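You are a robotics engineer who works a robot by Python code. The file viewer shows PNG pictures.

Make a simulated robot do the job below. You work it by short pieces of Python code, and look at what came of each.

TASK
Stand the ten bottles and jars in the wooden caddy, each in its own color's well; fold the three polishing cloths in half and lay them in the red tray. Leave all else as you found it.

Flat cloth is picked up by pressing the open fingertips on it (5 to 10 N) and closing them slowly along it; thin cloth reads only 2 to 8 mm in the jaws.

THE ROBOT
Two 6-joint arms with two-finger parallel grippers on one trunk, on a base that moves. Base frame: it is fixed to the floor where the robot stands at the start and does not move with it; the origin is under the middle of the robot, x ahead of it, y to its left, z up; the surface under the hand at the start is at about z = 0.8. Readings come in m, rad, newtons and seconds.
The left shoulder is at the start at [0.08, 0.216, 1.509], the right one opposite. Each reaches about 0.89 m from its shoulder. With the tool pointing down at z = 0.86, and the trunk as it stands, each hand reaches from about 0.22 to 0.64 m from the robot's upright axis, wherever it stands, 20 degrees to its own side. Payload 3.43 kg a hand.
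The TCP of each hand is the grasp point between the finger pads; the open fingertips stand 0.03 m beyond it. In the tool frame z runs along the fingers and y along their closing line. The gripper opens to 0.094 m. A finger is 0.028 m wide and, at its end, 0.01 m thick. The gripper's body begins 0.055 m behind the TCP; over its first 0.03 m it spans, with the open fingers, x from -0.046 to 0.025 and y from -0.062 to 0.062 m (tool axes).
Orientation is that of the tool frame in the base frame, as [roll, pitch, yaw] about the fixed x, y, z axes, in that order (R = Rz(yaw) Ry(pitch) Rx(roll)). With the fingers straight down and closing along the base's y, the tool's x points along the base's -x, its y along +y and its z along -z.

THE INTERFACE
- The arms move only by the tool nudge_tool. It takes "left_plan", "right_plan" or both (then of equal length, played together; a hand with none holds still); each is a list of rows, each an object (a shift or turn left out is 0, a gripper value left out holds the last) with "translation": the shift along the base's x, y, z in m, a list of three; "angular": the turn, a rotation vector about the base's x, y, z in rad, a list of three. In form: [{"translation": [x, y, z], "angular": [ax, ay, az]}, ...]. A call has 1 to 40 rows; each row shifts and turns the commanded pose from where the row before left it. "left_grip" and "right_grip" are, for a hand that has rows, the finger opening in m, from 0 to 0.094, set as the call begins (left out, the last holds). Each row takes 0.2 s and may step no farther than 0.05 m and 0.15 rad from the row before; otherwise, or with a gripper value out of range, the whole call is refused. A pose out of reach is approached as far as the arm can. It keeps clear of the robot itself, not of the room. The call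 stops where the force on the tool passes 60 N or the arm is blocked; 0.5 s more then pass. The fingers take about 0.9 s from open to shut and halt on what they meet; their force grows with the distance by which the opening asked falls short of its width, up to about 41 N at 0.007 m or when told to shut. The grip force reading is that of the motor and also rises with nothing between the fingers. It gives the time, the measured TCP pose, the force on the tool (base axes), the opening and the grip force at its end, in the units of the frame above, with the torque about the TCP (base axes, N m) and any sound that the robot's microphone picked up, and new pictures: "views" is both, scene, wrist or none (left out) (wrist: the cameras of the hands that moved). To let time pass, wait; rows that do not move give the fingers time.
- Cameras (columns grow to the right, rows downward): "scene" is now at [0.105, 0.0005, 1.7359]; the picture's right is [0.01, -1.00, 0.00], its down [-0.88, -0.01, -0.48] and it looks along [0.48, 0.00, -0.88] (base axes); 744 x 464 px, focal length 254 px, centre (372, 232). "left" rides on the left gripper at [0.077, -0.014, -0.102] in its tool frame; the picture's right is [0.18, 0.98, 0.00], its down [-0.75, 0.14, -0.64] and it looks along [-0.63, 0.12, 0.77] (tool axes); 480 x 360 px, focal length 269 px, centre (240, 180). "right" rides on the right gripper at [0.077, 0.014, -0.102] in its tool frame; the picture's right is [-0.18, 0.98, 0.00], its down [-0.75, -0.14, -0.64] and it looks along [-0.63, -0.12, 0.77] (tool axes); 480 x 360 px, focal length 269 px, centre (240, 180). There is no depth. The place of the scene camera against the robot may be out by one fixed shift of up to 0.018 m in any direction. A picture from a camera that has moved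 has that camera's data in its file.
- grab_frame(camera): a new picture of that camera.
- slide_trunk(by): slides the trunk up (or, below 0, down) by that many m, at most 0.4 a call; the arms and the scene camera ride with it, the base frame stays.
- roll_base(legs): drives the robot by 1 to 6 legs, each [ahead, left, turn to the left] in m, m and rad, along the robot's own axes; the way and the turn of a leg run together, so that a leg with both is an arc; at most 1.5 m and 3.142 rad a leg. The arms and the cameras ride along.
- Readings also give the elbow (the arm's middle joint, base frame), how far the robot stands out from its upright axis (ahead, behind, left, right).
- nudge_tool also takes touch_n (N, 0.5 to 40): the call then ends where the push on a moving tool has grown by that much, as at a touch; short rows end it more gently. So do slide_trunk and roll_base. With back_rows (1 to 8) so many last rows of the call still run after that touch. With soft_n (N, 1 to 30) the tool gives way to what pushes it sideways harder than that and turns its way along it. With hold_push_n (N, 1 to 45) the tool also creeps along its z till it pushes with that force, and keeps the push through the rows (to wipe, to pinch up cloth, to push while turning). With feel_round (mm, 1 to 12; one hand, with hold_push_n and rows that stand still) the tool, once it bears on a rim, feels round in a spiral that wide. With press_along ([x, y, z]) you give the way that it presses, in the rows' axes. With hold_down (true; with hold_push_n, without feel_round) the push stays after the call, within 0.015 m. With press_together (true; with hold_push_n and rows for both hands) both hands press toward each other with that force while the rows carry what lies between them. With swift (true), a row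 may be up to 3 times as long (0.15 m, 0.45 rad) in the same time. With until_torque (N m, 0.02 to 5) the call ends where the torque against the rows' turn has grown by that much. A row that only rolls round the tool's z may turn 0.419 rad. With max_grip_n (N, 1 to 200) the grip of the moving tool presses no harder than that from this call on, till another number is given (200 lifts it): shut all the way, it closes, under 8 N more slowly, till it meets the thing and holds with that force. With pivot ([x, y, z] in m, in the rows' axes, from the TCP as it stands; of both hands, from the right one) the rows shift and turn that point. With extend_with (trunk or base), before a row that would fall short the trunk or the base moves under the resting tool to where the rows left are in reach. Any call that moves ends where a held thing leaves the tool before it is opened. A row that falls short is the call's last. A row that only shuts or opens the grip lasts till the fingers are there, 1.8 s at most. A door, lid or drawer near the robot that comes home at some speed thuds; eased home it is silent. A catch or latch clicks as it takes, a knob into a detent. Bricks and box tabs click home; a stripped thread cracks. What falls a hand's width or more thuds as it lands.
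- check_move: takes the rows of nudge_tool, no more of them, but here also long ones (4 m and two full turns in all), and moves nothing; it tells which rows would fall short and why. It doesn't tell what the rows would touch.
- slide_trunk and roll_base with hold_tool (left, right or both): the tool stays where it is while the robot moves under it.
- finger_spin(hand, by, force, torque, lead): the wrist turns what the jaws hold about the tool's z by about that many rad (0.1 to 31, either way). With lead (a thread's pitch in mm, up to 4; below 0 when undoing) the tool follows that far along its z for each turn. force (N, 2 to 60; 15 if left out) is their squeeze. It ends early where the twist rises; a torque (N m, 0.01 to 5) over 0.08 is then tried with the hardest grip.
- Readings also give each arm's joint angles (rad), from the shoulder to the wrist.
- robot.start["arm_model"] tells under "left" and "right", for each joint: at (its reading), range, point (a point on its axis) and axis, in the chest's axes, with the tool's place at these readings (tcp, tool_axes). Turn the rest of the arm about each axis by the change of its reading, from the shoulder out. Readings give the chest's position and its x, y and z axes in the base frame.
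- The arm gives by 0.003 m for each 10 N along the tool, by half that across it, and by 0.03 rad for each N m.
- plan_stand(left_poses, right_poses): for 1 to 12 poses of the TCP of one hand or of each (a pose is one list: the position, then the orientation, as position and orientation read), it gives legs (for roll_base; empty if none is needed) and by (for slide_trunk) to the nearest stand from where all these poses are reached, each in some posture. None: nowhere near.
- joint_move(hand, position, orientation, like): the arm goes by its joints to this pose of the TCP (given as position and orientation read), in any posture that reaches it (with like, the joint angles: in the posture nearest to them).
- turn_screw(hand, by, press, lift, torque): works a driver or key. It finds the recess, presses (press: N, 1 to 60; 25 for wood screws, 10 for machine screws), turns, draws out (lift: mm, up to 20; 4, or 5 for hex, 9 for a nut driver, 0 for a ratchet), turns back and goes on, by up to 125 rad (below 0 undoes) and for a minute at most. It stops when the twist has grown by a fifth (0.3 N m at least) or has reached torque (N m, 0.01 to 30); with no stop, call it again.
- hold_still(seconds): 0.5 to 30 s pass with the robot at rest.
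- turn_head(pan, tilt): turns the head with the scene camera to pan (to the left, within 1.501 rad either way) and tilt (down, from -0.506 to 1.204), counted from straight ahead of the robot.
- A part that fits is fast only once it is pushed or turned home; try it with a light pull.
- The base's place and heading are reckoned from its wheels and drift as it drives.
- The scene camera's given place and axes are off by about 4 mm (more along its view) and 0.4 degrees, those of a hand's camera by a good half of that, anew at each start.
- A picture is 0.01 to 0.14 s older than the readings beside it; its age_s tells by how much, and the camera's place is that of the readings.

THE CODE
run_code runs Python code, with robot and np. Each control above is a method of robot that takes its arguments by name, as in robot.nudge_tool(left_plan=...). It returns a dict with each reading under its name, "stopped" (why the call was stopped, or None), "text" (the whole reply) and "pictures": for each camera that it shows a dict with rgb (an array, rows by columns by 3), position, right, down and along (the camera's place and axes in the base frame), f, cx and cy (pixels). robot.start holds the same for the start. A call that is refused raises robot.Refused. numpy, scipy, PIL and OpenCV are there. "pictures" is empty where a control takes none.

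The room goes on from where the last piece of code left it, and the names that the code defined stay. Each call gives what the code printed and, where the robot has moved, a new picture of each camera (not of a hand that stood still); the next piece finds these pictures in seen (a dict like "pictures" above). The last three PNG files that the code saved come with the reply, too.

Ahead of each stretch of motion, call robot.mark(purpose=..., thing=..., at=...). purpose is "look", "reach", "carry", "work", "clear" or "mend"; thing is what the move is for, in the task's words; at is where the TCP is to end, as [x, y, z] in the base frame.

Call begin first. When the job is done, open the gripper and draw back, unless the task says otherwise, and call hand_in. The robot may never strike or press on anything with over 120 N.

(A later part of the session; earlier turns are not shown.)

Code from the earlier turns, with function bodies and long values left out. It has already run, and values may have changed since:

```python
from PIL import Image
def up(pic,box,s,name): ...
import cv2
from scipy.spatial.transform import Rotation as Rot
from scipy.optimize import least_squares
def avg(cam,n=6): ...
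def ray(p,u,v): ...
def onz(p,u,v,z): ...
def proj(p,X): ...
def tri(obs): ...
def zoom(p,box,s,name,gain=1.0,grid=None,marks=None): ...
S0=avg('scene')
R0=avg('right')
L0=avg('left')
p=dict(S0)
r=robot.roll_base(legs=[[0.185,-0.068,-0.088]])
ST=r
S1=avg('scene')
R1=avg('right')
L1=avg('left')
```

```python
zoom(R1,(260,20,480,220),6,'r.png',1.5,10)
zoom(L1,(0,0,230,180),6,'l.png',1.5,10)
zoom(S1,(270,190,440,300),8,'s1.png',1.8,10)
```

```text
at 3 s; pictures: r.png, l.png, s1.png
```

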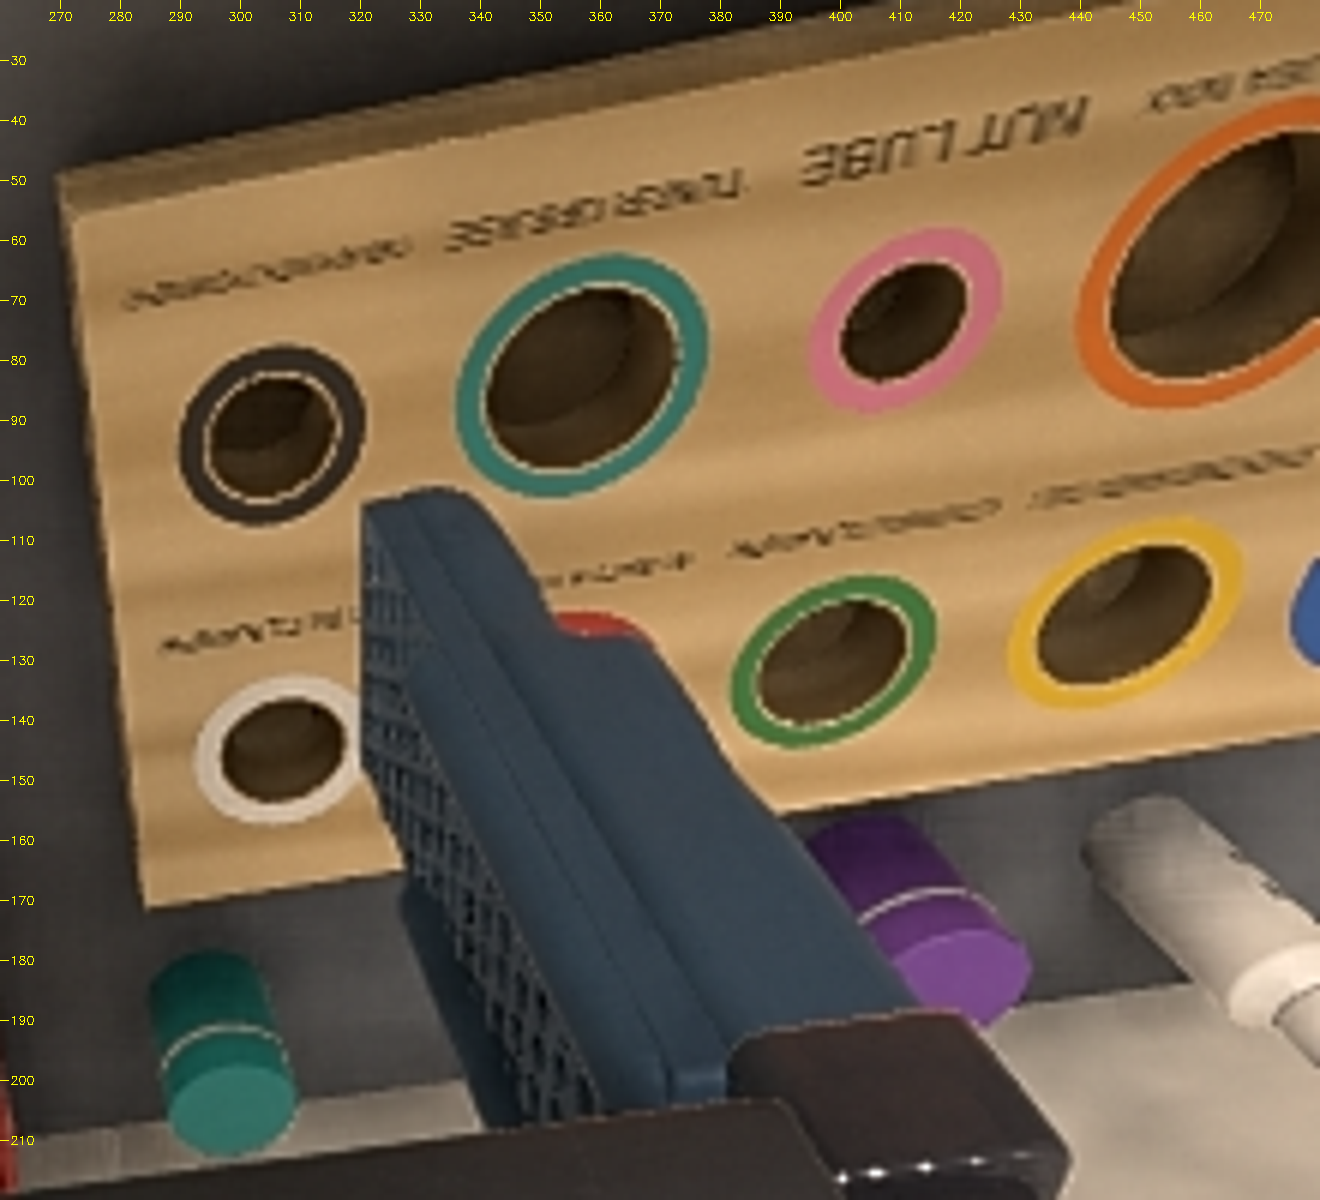

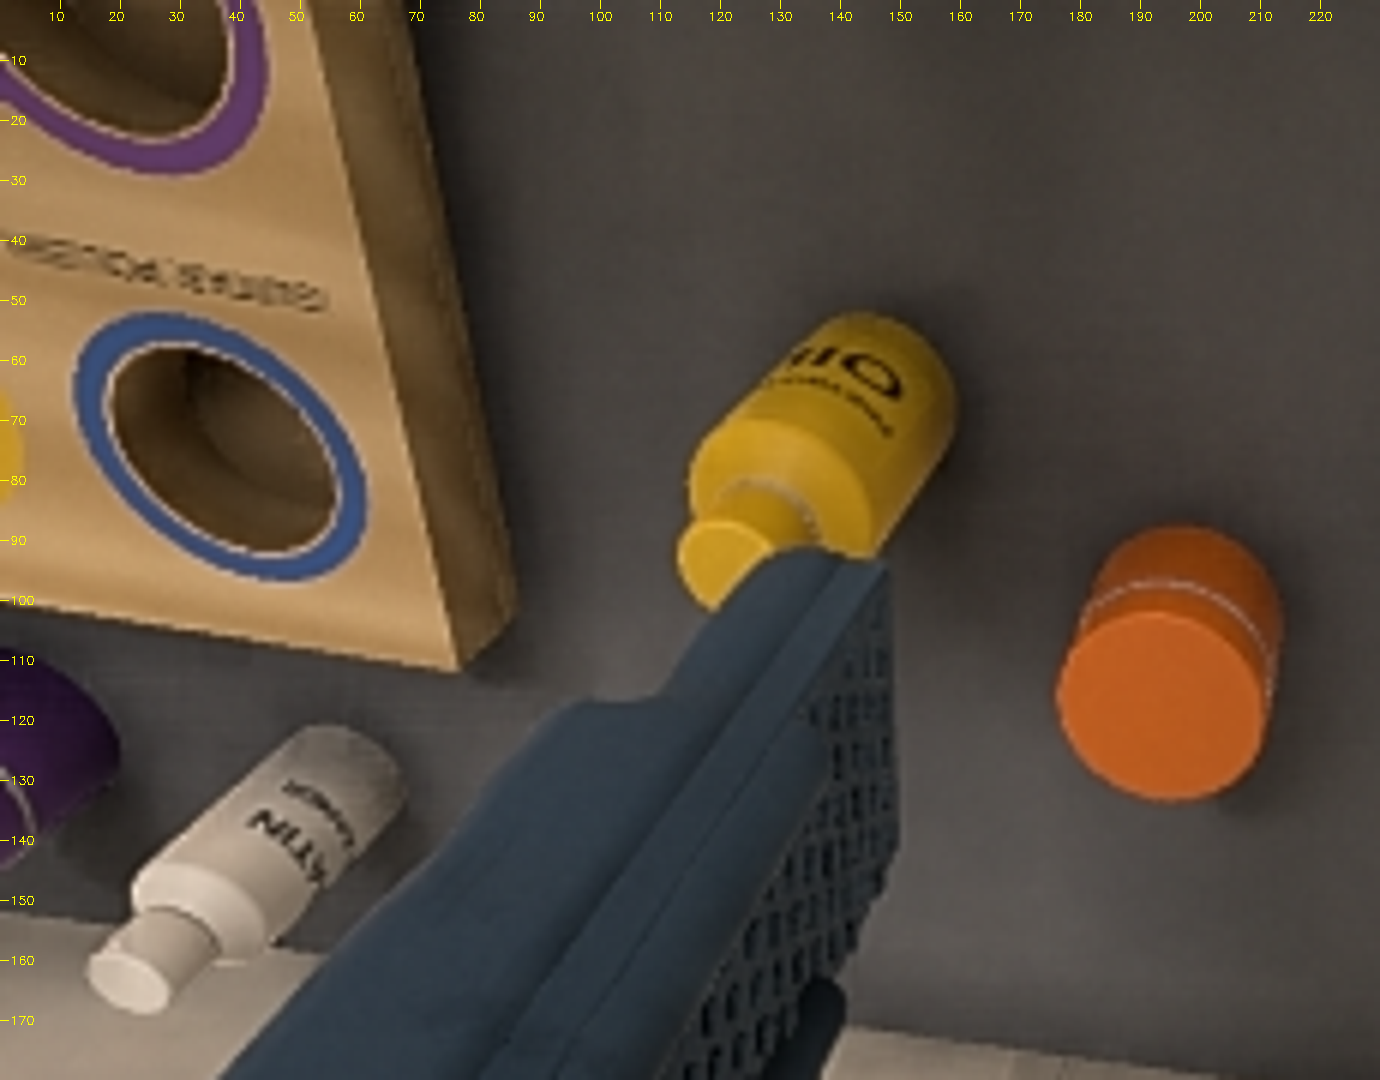

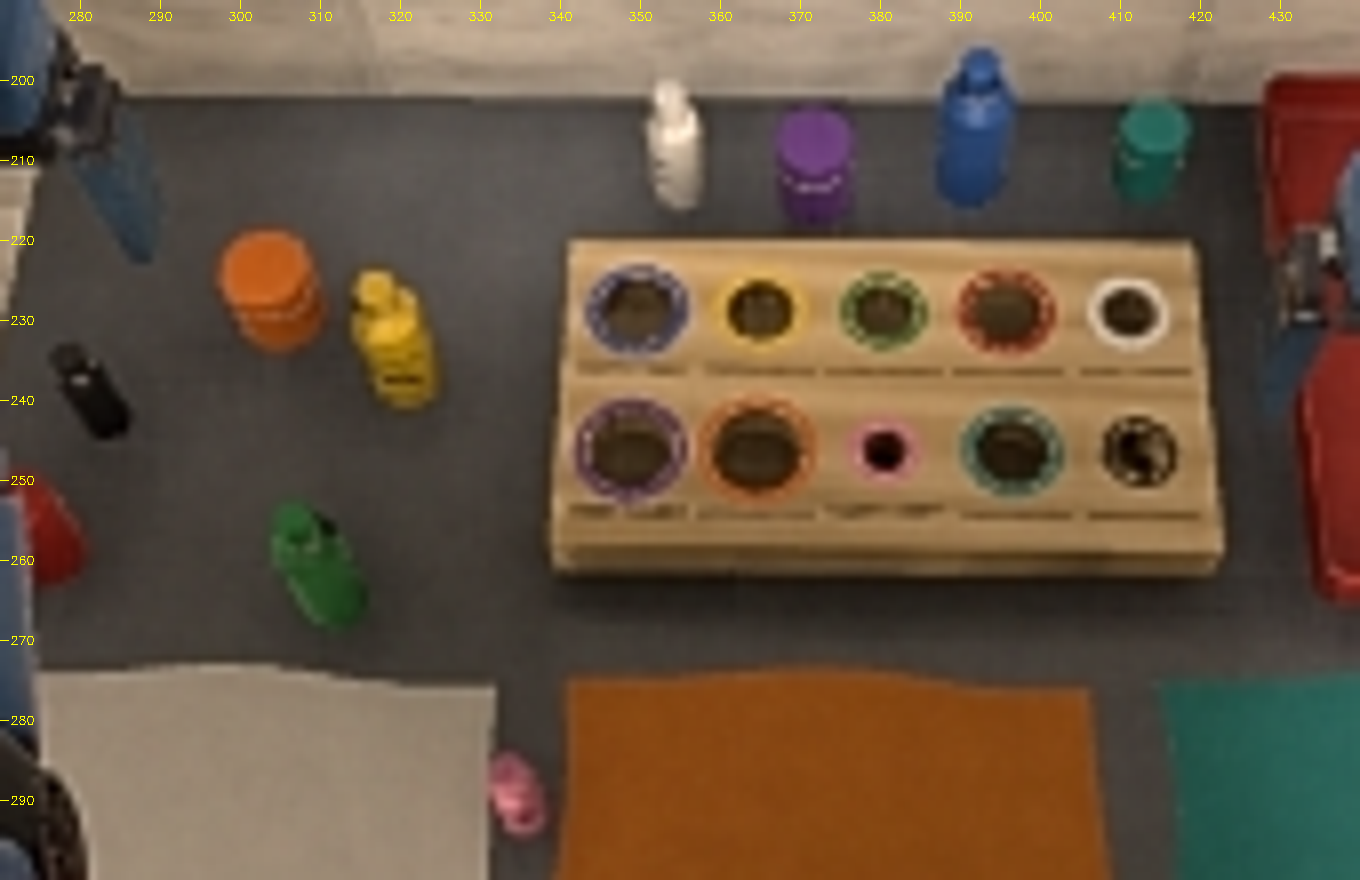

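```python
PICS={'S0':(S0,'scene',0),'R0':(R0,'right',0),'L0':(L0,'left',0),'S1':(S1,'scene',1),'R1':(R1,'right',1),'L1':(L1,'left',1)}
FAR=['blue','yellow','green','red','white'];NEAR=['purple','orange','pink','teal','black']
OBS=[]
def add(k,**d):
    for n,(u,v) in d.items(): OBS.append((k,n,u,v))
add('R1',w_black=(305.4,92.4),w_teal=(357,82.6),w_pink=(410.7,73.4),w_white=(307.2,144.8),w_green=(398.7,130.4),w_yellow=(447.2,122.4),cNR=(272.3,56.6),bNR=(269.6,48.8),cFR=(284.3,171.4),t_teal=(298.3,205),t_purple=(420.5,183.3),g_tFR=(80.7,33.7))
add('L1',w_blue=(37.2,74.8),cFL=(76.3,112),t_white=(21.2,162.7),t_orange=(193.5,117.7),t_yellow=(121,94.5),t_black=(269.2,87.3),t_red=(310,14.5),g_tabFL=(274,188.5))
add('S1',w_blue=(349.7,228.7),w_yellow=(365,228.8),w_green=(380.4,228.8),w_red=(395.8,228.9),w_white=(411,229.1),w_purple=(348.8,246.1),w_orange=(364.6,246.2),w_pink=(380.5,246.4),w_teal=(396.5,246.4),w_black=(412.4,246.5),cFL=(341,219.8),cFR=(419,220.2),cNL=(338.8,258.6),cNR=(423,259),
    t_white=(353.6,201.8),t_purple=(371.7,207.6),t_blue=(392.6,198.2),t_teal=(414.3,205.9),t_orange=(303.3,223.8),t_yellow=(316.8,226),t_black=(278.3,235),t_green=(306.6,255),t_pink=(333.8,286.5),g_wFR=(332,275.8),g_oFL=(340.8,275),g_oFR=(406.3,276.2),g_tFL=(415,275.3),g_wNR=(324,348.6),g_oNL=(333.7,347),g_oNR=(409,348.7),g_tNL=(418.3,347))
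add('S0',w_blue=(381,192.4),w_yellow=(395,193.5),w_green=(409.2,194.6),w_red=(423.5,195.7),w_white=(437.8,196.8),w_purple=(379.5,207.2),w_orange=(394,208.3),w_pink=(408.6,209.5),w_teal=(423.4,210.5),cNL=(370,216.8),cFL=(373.3,184.6),cFR=(446,190),
    t_yellow=(352.4,185.6),t_pink=(365,238.2),t_red=(308.3,203),t_green=(342.5,209),t_black=(316.6,191.5),t_orange=(338.7,184.6),t_white=(386.3,167.8),t_purple=(402.2,175.4),t_blue=(423,166.6),t_teal=(442.3,176.8),
    g_wFR=(362.6,232.2),g_oFL=(370.2,232),g_wFL=(303.8,226),g_tFL=(439,237.8),g_tabFL=(314.3,166.3),g_tFR=(501,244),g_wNR=(353,291.8),g_oNL=(362.5,291),g_oNR=(429.8,298.6),g_tNL=(439.2,298.5),g_wNL=(287.3,283.5),g_tNR=(509,305.8))
add('R0',g_wFR=(441.8,113),g_oFL=(417,117.5),g_oFR=(245.5,130.3),g_tFL=(223.7,135),g_tFR=(65.5,146),cNL=(421.5,160.3),cNR=(209.2,177),bNR=(211,165.5),w_pink=(310.6,193.3),w_teal=(272.9,196),w_black=(235.7,198.8),t_yellow=(474,233),t_pink=(475,89))
add('L0',g_wFR=(8,62),g_wFL=(203,112.5),t_red=(169.5,178),t_green=(41,144.3),t_black=(156.3,204))
def corr(p,c,dr=None):
    A=np.array([p['right'],p['down'],p['along']]).T
    U,_,Vt=np.linalg.svd(A);A=U@Vt
    pos=np.array(p['position'])+A@c[:3]; A=A@Rot.from_rotvec(c[3:6]).as_matrix()
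    if dr is not None:
        Rz=Rot.from_rotvec([0,0,dr[2]]).as_matrix(); pos=Rz@pos+[dr[0],dr[1],0]; A=Rz@A
    q=dict(p);q.update(position=pos,right=A[:,0],down=A[:,1],along=A[:,2]);return q
names=sorted({o[1] for o in OBS if not o[1].startswith('w_')})
def wellpos(cd,n):
    i=(FAR.index(n) if n in FAR else NEAR.index(n))-2; j=0.5 if n in FAR else -0.5
    c,s=np.cos(cd[2]),np.sin(cd[2]); a=j*cd[4]; b=-i*cd[3]
    return np.array([cd[0]+c*a-s*b,cd[1]+s*a+c*b,cd[5]])
CI={'scene':0,'left':1,'right':2}
def unpack(x):
    C=x[:18].reshape(3,6);dr=x[18:21];cd=x[21:27];zt=x[27];Pn={n:x[28+3*i:31+3*i].copy() for i,n in enumerate(names)}
    for n in FAR+NEAR: Pn['w_'+n]=wellpos(cd,n)
    return C,dr,cd,zt,Pn
def res(x):
    C,dr,cd,zt,Pn=unpack(x)
    Q={k:corr(p,C[CI[c]],dr if s==0 else None) for k,(p,c,s) in PICS.items()}
    o=[]
    for k,n,u,v in OBS: o+=list((proj(Q[k],Pn[n])-[u,v])/(0.3 if k[0]=='S' else 0.5))
    for n in names:
        if n[0] in 'gb': o.append((Pn[n][2]-zt)/0.001)
        if n[0]=='c': o.append((Pn[n][2]-cd[5])/0.0003)
    o+=list(C[0,:3]/0.011)+list(C[0,3:]/0.006)
    for i in (1,2): o+=list(C[i,:3]/0.002)+list(C[i,3:]/0.004)
    o+=list(dr/[0.004,0.004,0.006])+[(zt-0.8)/0.01]
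    return np.array(o)
x0=np.r_[np.zeros(21),[0.75,-0.15,-0.09,0.06,0.07,0.83],0.8]
for n in names:
    k,_,u,v=[o for o in OBS if o[1]==n][0]; x0=np.r_[x0,onz(PICS[k][0],u,v,0.82)]
s=least_squares(res,x0,loss='soft_l1',x_scale=0.01)
C,dr,cd,zt,Pn=unpack(s.x);print(s.cost,len(s.fun));print(C,dr,cd,zt,sep='\n')
for n in sorted(Pn):print(n,Pn[n])
rr=s.fun[:2*len(OBS)].reshape(-1,2)
print([(o[:2],np.round(e,1)) for o,e in zip(OBS,rr) if np.abs(e).max()>1.8])
```

```text
27.937329187099063 246
[[-0.0118 -0.008   0.0144  0.0007 -0.0002 -0.0033]
 [ 0.0001 -0.0003  0.0039 -0.0001 -0.0001  0.    ]
 [-0.0008  0.0001 -0.008   0.0021  0.0047  0.0012]]
[-0.0001 -0.0018  0.0015]
[ 0.7598 -0.1422 -0.085   0.0619  0.078   0.8354]
0.8032957071233326
bNR [ 0.6578 -0.2938  0.8036]
cFL [0.8535 0.011  0.8354]
cFR [ 0.8266 -0.3084  0.8354]
cNL [0.6832 0.0236 0.8354]
cNR [ 0.6575 -0.2939  0.8354]
g_oFL [0.629  0.0209 0.8032]
g_oFR [ 0.6042 -0.227   0.8033]
g_oNL [0.38   0.0484 0.8034]
g_oNR [ 0.3549 -0.1985  0.8033]
g_tFL [ 0.6054 -0.2605  0.8033]
g_tFR [ 0.5804 -0.5069  0.803 ]
g_tNL [ 0.3568 -0.2313  0.8032]
g_tNR [ 0.3326 -0.4786  0.8033]
g_tabFL [0.9889 0.2987 0.8033]
g_wFL [0.6528 0.3023 0.8032]
g_wFR [0.6284 0.0539 0.8036]
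g_wNL [0.4053 0.3285 0.8033]
g_wNR [0.3773 0.0816 0.8032]
t_black [0.7855 0.2508 0.867 ]
t_blue [ 0.8965 -0.2018  0.9046]
t_green [0.677  0.1306 0.8995]
t_orange [0.8428 0.1638 0.8439]
t_pink [0.5674 0.0405 0.8623]
t_purple [ 0.8871 -0.1167  0.8579]
t_red [0.7109 0.2729 0.8877]
t_teal [ 0.8911 -0.2976  0.8483]
t_white [ 0.9014 -0.0451  0.8896]
t_yellow [0.7972 0.0978 0.8942]
w_black [ 0.7105 -0.2623  0.8354]
w_blue [ 0.8092 -0.0221  0.8354]
w_green [ 0.7987 -0.1455  0.8354]
w_orange [ 0.7262 -0.0772  0.8354]
w_pink [ 0.721  -0.1389  0.8354]
w_purple [ 0.7315 -0.0155  0.8354]
w_red [ 0.7934 -0.2072  0.8354]
w_teal [ 0.7157 -0.2006  0.8354]
w_white [ 0.7881 -0.2689  0.8354]
w_yellow [ 0.8039 -0.0838  0.8354]
[(('S1', 't_purple'), array([-0.8,  1.8]))]
at 3 s; pictures: none, as the robot has not moved
```

```python
from scipy.ndimage import map_coordinates, gaussian_filter
def Rof(st,h): return Rot.from_euler('xyz',st[h+'_orientation']).as_matrix()
def boxpts(x,y,z): return np.array([[a,b,c] for a in x for b in y for c in z])
def gripmask(q,pos,R,w,dil=5):
    m=np.zeros((360,480),np.uint8)
    bx=[boxpts((-0.046,0.027),(-0.068,0.068),(-0.075,-0.052))]
    for sg in (1,-1):
        bx.append(boxpts((-0.0145,0.0145),(sg*(w/2-0.001),sg*(w/2+0.012)),(-0.06,0.031)))
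        bx.append(boxpts((-0.0145,0.0145),(sg*(w/2-0.001),sg*(w/2+0.02)),(-0.06,0.008)))
        bx.append(boxpts((-0.02,0.02),(sg*(w/2-0.001),sg*(w/2+0.026)),(-0.06,-0.04)))
    for b in bx:
        uv=proj(q,b@R.T+pos); cv2.fillConvexPoly(m,cv2.convexHull(np.round(uv).astype(np.int32)),1)
    m[260:]=1
    return cv2.dilate(m,np.ones((dil,dil),np.uint8))>0
class View: pass
VIEWS=[]
def mkview(name,p,h,st,stand,onTable,inWell=(),held=None):
    v=View();v.name=name;v.p=p;v.h=h;v.pos=np.array(st[h+'_position']);v.R=Rof(st,h);v.w=st[h+'_gripper_width'];v.stand=stand
    v.on=list(onTable);v.inw=list(inWell);v.held=held;v.E=[];return v
ALL=FAR+NEAR; JARS=['purple','orange','teal']
VIEWS=[mkview('R0',R0,'right',robot.start,0,ALL),mkview('L0',L0,'left',robot.start,0,ALL),mkview('R1',R1,'right',ST,1,ALL),mkview('L1',L1,'left',ST,1,ALL)]
# model
M=dict(C=C.copy(),dr=dr.copy(),cd=cd.copy(),zt=np.array([zt]),ring=np.array([0.006]))
rh0=dict(blue=.0205,yellow=.017,green=.016,red=.019,white=.014,purple=.021,orange=.0225,pink=.012,teal=.019,black=.012)
for n in ALL:
    t=Pn['t_'+n];H=t[2]-zt;R_=rh0[n]-0.002
    M['h_'+n]=np.array([rh0[n]])
    M['b_'+n]=np.array([t[0],t[1],R_,H,R_ if n in JARS else 0.008])
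def camq(v,M): return corr(v.p,M['C'][CI[v.h]],M['dr'] if v.stand==0 else None)
def contour(kind,n,t,M,o):
    # returns 3D points for parameters t
    t=np.asarray(t,float);zt=M['zt'][0]
    if kind in('hole','ring'):
        c=wellpos(M['cd'],n);r=M['h_'+n][0]+(M['ring'][0] if kind=='ring' else 0)
        return c+r*np.c_[np.cos(t),np.sin(t),0*t]
    x,y,R_,H,rc=M['b_'+n]
    if kind=='top': return np.array([x,y,zt+H])+rc*np.c_[np.cos(t),np.sin(t),0*t]
    if kind=='base': return np.array([x,y,zt+0.0005])+R_*np.c_[np.cos(t),np.sin(t),0*t]
    d=o[:2]-[x,y];a=np.arctan2(d[1],d[0]);r=R_ if kind[:4]=='side' else rc
    a=a+(1 if kind[-1]=='+' else -1)*np.arccos(min(r/np.linalg.norm(d),1))
    return np.c_[x+r*np.cos(a)+0*t,y+r*np.sin(a)+0*t,zt+t*H]
def occluded(o,X,v,M,selfn,kind):
    s=np.linspace(0.0,1,160)[:,None,None];Pt=X[None]+(o-X[None])*s*0.7;zt=M['zt'][0];occ=np.zeros(len(X),bool)
    for n in v.on+v.inw:
        x,y,R_,H,rc=M['b_'+n];z0=zt
        if n in v.inw: x,y,_=wellpos(M['cd'],n);z0=zt+0.006
        elif n==selfn and kind not in('hole','ring'): continue
        rr=np.hypot(Pt[...,0]-x,Pt[...,1]-y);hh=Pt[...,2]-z0
        occ|=(((rr<R_+0.004)&(hh<0.78*H+0.003))|((rr<rc+0.004)&(hh<H+0.004))).any(0)
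    if v.held is not None:
        c,R_,H=v.held
        occ|=((np.hypot(Pt[...,0]-c[0],Pt[...,1]-c[1])<R_+0.004)&(Pt[...,2]>c[2]-0.004)&(Pt[...,2]<c[2]+H)).any(0)
    if kind not in('hole','ring'):
        cd=M['cd'];c,s_=np.cos(cd[2]),np.sin(cd[2]);dx=Pt[...,0]-cd[0];dy=Pt[...,1]-cd[1];a=c*dx+s_*dy;b=-s_*dx+c*dy
        occ|=((a>-0.092)&(a<0.083)&(abs(b)<0.163)&(Pt[...,2]<cd[5]+0.002)).any(0)
    return occ
def findedge(img,uv,nr,rng,thr=6,sgn=None):
    ss=np.arange(-rng-1,rng+1.01,0.25);pts=uv[:,None]+nr[:,None]*ss[None,:,None]
    pr=np.stack([map_coordinates(img[...,c],[pts[...,1]-0.5,pts[...,0]-0.5],order=1,mode='nearest') for c in range(3)],-1)
    g=pr[:,8:]-pr[:,:-8] if False else pr[:,6:]-pr[:,:-6];sc=ss[3:-3]
    gm=np.linalg.norm(g,axis=-1)
    if sgn is not None: gm=np.where(g.sum(-1)*sgn>0,gm,0)
    gm=gaussian_filter(gm,(0,1.5))
    k=np.argmax(gm*np.exp(-0.5*(sc/(1.3*rng))**2),1);ok=(k>0)&(k<len(sc)-1);k=np.clip(k,1,len(sc)-2);i=np.arange(len(k))
    for _ in range(3): k=np.clip(k+np.where(gm[i,k+1]>gm[i,k],1,np.where(gm[i,k-1]>gm[i,k],-1,0)),1,len(sc)-2)
    a,b,c=gm[i,k-1],gm[i,k],gm[i,k+1];ok&=(b>=a)&(b>=c)&(b>thr)
    off=sc[k]+0.25*np.clip(0.5*(a-c)/(a-2*b+c-1e-9),-1,1)
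    return uv+nr*off[:,None],ok
def extract(v,M,rng=2.5):
    q=camq(v,M);o=q['position'];mask=gripmask(corr(v.p,M['C'][CI[v.h]]),v.pos,v.R,v.w);img=np.asarray(v.p['rgb'],float);v.E=[]
    todo=[]
    for n in ALL:
        tt=np.linspace(0,2*np.pi,28,endpoint=False)
        todo.append(('ring',n,tt))
        if n not in v.inw: todo.append(('hole',n,tt))
    for n in v.on:
        x,y=M['b_'+n][:2];a=np.arctan2(o[1]-y,o[0]-x)
        todo+=[('top',n,a+np.linspace(0,2*np.pi,20,endpoint=False)),('base',n,a+np.linspace(-1.3,1.3,9))]
        todo+=[('side'+s,n,np.linspace(0.1,0.6,7)) for s in '+-']
    for kind,n,t in todo:
        X=contour(kind,n,t,M,o)
        if ((X-o)@q['along']).min()<0.03: continue
        uv=proj(q,X);tg=proj(q,contour(kind,n,t+1e-3,M,o))-uv;nr=np.c_[tg[:,1],-tg[:,0]];nr/=np.linalg.norm(nr,axis=1)[:,None]+1e-12
        if kind in('hole','ring'): nr*=np.sign(((uv-uv.mean(0))*nr).sum(1))[:,None]
        ok=(uv[:,0]>3)&(uv[:,0]<477)&(uv[:,1]>3)&(uv[:,1]<357)
        if not ok.any(): continue
        ok&=~mask[np.clip(uv[:,1].astype(int),0,359),np.clip(uv[:,0].astype(int),0,479)]
        ok&=~occluded(o,X,v,M,n,kind)
        if ok.sum()<3: continue
        e,g=findedge(img,uv,nr,rng,sgn=1 if kind=='hole' else None);ok&=g
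        if ok.sum()>=3: v.E.append((kind,n,t[ok],e[ok],nr[ok]))
def eres(v,M):
    q=camq(v,M);return [((proj(q,contour(k,n,t,M,q['position']))-e)*nr).sum(1) for k,n,t,e,nr in v.E]
PN=[n for n in names if n[0]!='t']
for n in PN: M['p_'+n]=Pn[n].copy()
def pointres(M):
    Q={k:corr(p,M['C'][CI[c]],M['dr'] if s==0 else None) for k,(p,c,s) in PICS.items()};o=[]
    for k,n,u,v in OBS:
        X=wellpos(M['cd'],n[2:]) if n[:2]=='w_' else (np.r_[M['b_'+n[2:]][:2],M['b_'+n[2:]][3]+M['zt'][0]] if n[:2]=='t_' else M['p_'+n])
        o+=list((proj(Q[k],X)-[u,v])/(0.4 if k[0]=='S' else 0.8))
    for n in PN:
        o.append((M['p_'+n][2]-M['zt'][0])/0.001 if n[0] in 'gb' else (M['p_'+n][2]-M['cd'][5])/0.0003)
    return o
EXTRA=[]
def allres(M):
    o=pointres(M)
    for v in VIEWS:
        for r_ in eres(v,M): o+=list(r_/0.9)
    C=M['C'];o+=list(C[0,:3]/0.011)+list(C[0,3:]/0.006)
    for i in (1,2): o+=list(C[i,:3]/[0.0023,0.0023,0.005])+list(C[i,3:]/0.004)
    o+=list(M['dr']/[0.004,0.004,0.006])+[(M['zt'][0]-0.8)/0.01]
    for n in ALL:
        o+=[(M['h_'+n][0]-rh0[n])/0.004,(M['h_'+n][0]-M['b_'+n][2]-0.002)/0.003,(M['b_'+n][4]-(M['b_'+n][2] if n in JARS else 0.008))/0.003]
    for f in EXTRA: o+=list(f(M))
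    return np.array(o)
def solve(M,fun,keys=None,nfev=12):
    keys=keys or list(M);sz=[M[k].size for k in keys]
    def put(x):
        N=dict(M);i=0
        for k,s in zip(keys,sz): N[k]=x[i:i+s].reshape(M[k].shape);i+=s
        return N
    s=least_squares(lambda x:fun(put(x)),np.concatenate([M[k].ravel() for k in keys]),loss='cauchy',x_scale=0.001,max_nfev=nfev,diff_step=None)
    return put(s.x),s
def report(M):
    print(M['C'],M['dr'],M['cd'],M['zt'],M['ring'],sep='\n')
    for n in ALL: print(n.ljust(7),'well',wellpos(M['cd'],n),'rh',M['h_'+n],'bottle',M['b_'+n])
def overlay(v,M,name,s=3,box=(0,0,480,270),gain=1.4):
    a=np.clip(np.asarray(v.p['rgb'],float)*gain,0,255).astype(np.uint8)
    im=np.array(Image.fromarray(a).crop(box).resize(((box[2]-box[0])*s,(box[3]-box[1])*s),Image.BICUBIC));q=camq(v,M)
    for k,n,t,e,nr in v.E:
        for m,ee in zip(proj(q,contour(k,n,t,M,q['position'])),e):
            cv2.circle(im,(int((ee[0]-box[0])*s),int((ee[1]-box[1])*s)),1,(255,0,255),-1)
            cv2.circle(im,(int((m[0]-box[0])*s),int((m[1]-box[1])*s)),1,(0,255,0),-1)
    Image.fromarray(im).save(name)
import time;t0=time.time()
for rng in (3,2,1.5):
    for v in VIEWS: extract(v,M,rng)
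    M,s=solve(M,allres,nfev=8);print(s.cost,len(s.fun),time.time()-t0)
report(M)
overlay(VIEWS[2],M,'r.png');overlay(VIEWS[3],M,'l.png');overlay(VIEWS[0],M,'s1.png')
```

```text
94.72711800086599 1006 3.06675124168396
49.77098204536328 1056 5.5651421546936035
43.58017830009982 1057 8.863935708999634
[[-0.0154 -0.0073  0.0101  0.0009  0.0031 -0.0032]
 [ 0.0003 -0.0002  0.0017  0.0017 -0.0008  0.0004]
 [-0.0006  0.     -0.0119  0.0025  0.0029  0.0009]]
[-0.0005 -0.0005  0.0007]
[ 0.758  -0.1417 -0.0847  0.062   0.0779  0.8377]
[0.8044]
[0.0065]
blue    well [ 0.8073 -0.0214  0.8377] rh [0.0197] bottle [ 0.895  -0.2017  0.0177  0.1023  0.008 ]
yellow  well [ 0.8021 -0.0832  0.8377] rh [0.0173] bottle [0.7953 0.0988 0.0167 0.0924 0.0089]
green   well [ 0.7968 -0.145   0.8377] rh [0.0156] bottle [0.6756 0.1316 0.0142 0.0983 0.0081]
red     well [ 0.7916 -0.2069  0.8377] rh [0.0194] bottle [0.7107 0.2732 0.0177 0.084  0.0098]
white   well [ 0.7863 -0.2687  0.8377] rh [0.0145] bottle [ 0.8992 -0.0445  0.0133  0.0879  0.0075]
purple  well [ 0.7297 -0.0148  0.8377] rh [0.0213] bottle [ 0.8871 -0.1163  0.0176  0.0551  0.0176]
orange  well [ 0.7245 -0.0766  0.8377] rh [0.0227] bottle [0.8391 0.1645 0.0221 0.0455 0.0217]
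pink    well [ 0.7192 -0.1384  0.8377] rh [0.0114] bottle [0.564  0.0416 0.0106 0.064  0.008 ]
teal    well [ 0.714  -0.2003  0.8377] rh [0.0182] bottle [ 0.887  -0.2971  0.0163  0.0484  0.0163]
black   well [ 0.7087 -0.2621  0.8377] rh [0.0125] bottle [0.7823 0.2503 0.0109 0.0657 0.0092]
at 3 s; pictures: r.png, l.png, s1.png
```

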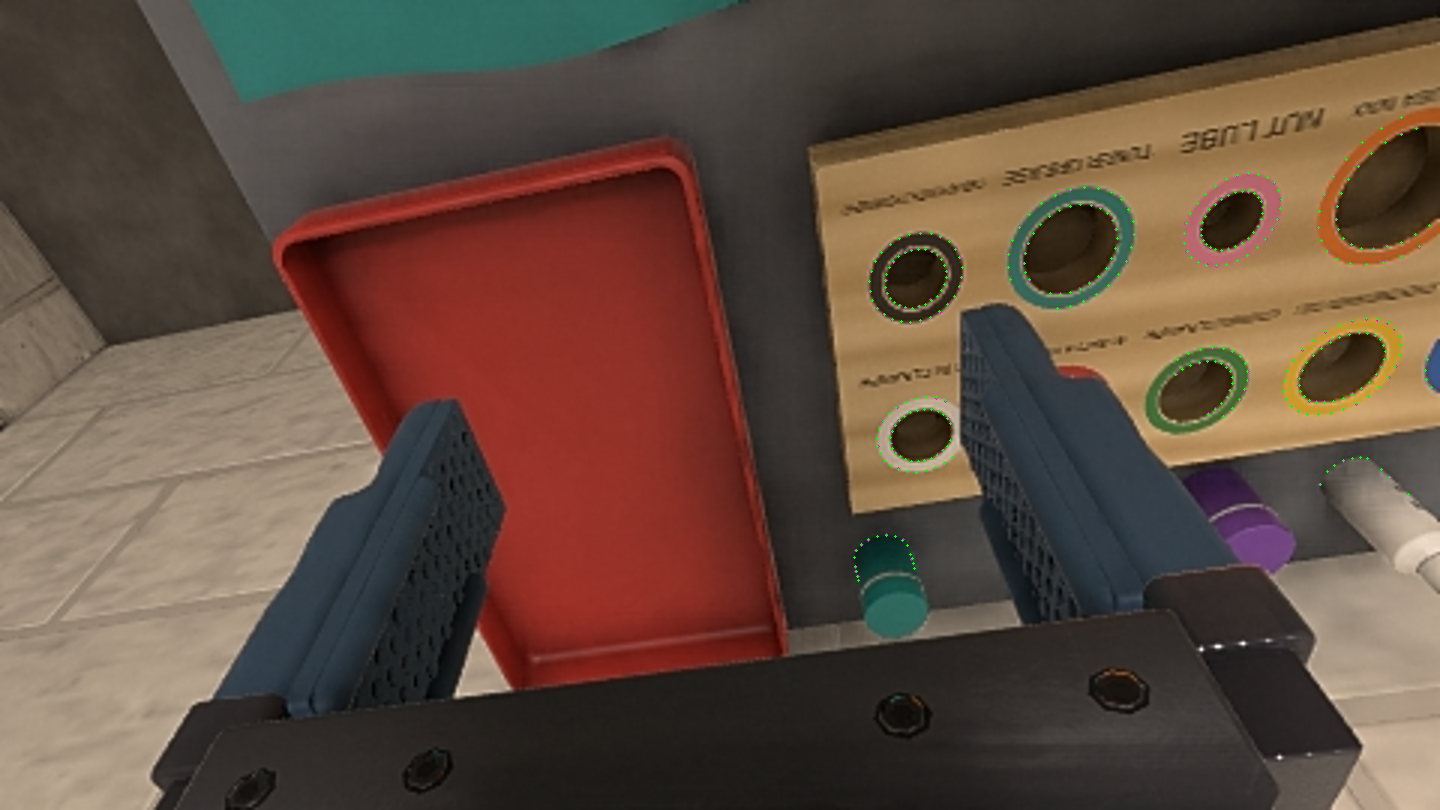

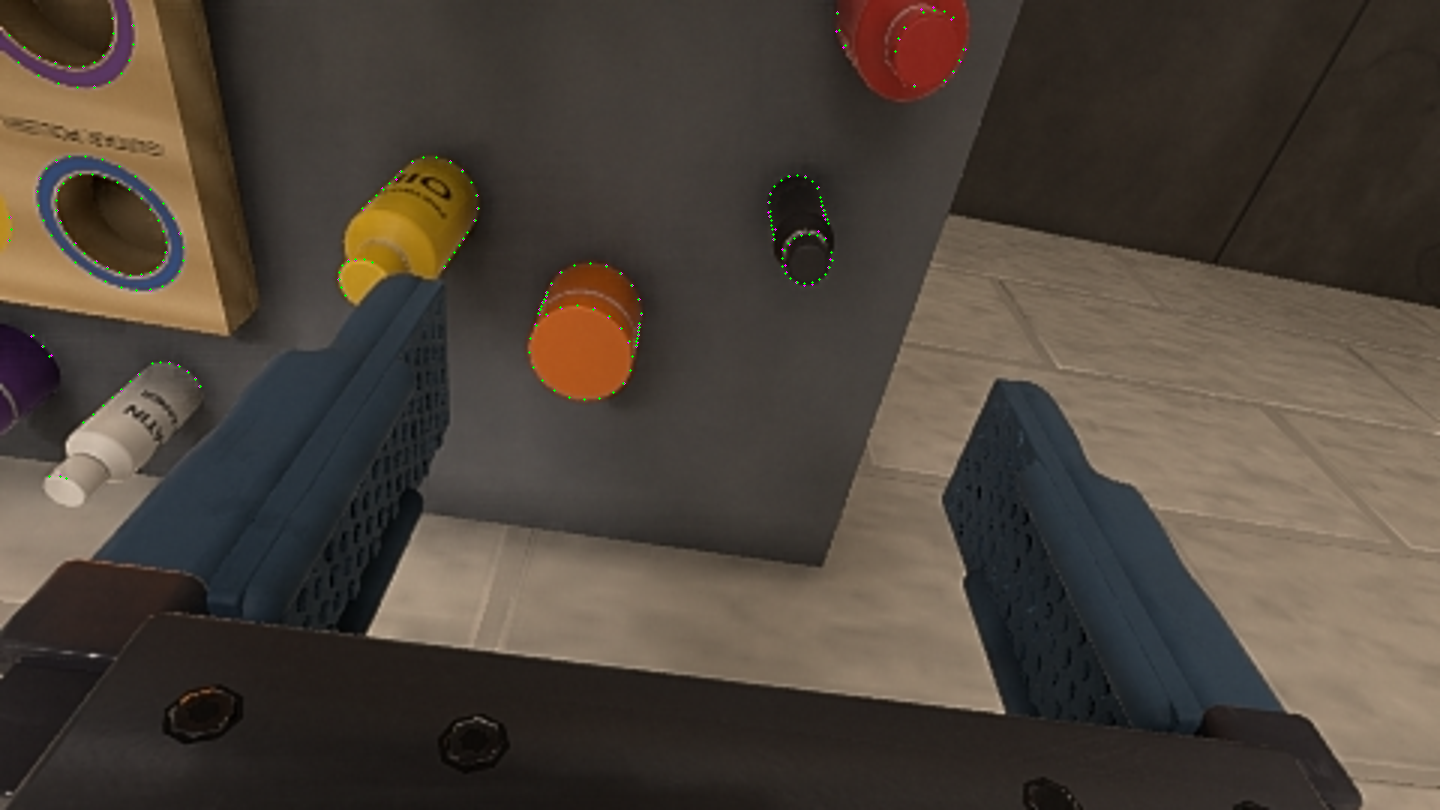

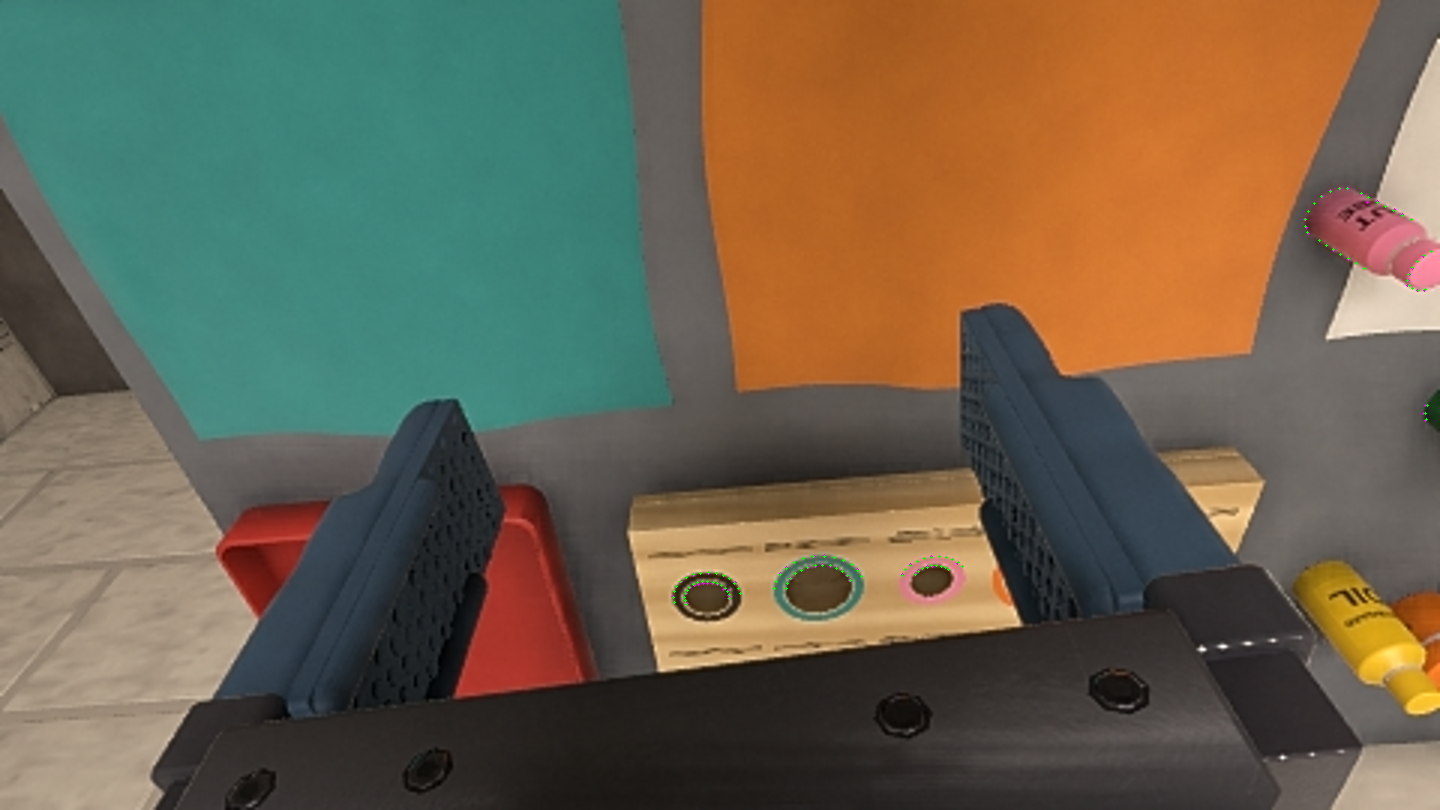

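```python
for v in VIEWS[2:]:
    q0=corr(v.p,np.zeros(6));q=corr(v.p,M['C'][CI[v.h]])
    pts=np.array([[a,b,0.03] for b in(-0.047,0.047) for a in (0.014,-0.014)])@v.R.T+v.pos
    print(v.name,proj(q0,pts).round(1).tolist(),proj(q,pts).round(1).tolist())
def pair(p,b1,b2,s,name,gain=2.2,grid=10):
    zoom(p,b1,s,'a.png',gain,grid);zoom(p,b2,s,'b.png',gain,grid)
    a=np.array(Image.open('a.png'));b=np.array(Image.open('b.png'));Image.fromarray(np.hstack([a,b])).save(name)
    import os;os.remove('a.png');os.remove('b.png')
pair(R1,(110,120,190,220),(305,90,385,190),9,'r.png')
pair(L0,(90,80,170,180),(300,115,380,215),9,'l.png')
pair(R0,(110,120,190,220),(305,90,385,190),9,'s1.png')
```

```text
R1 [[153.1, 127.2], [170.7, 167.0], [327.1, 97.0], [326.1, 143.1]] [[159.7, 131.8], [175.4, 168.5], [320.2, 104.3], [320.0, 146.3]]
L1 [[155.2, 95.6], [155.9, 141.7], [328.4, 125.6], [310.7, 165.5]] [[153.8, 95.6], [154.7, 142.2], [329.1, 125.9], [311.2, 166.1]]
at 3 s; pictures: r.png, l.png, s1.png
```

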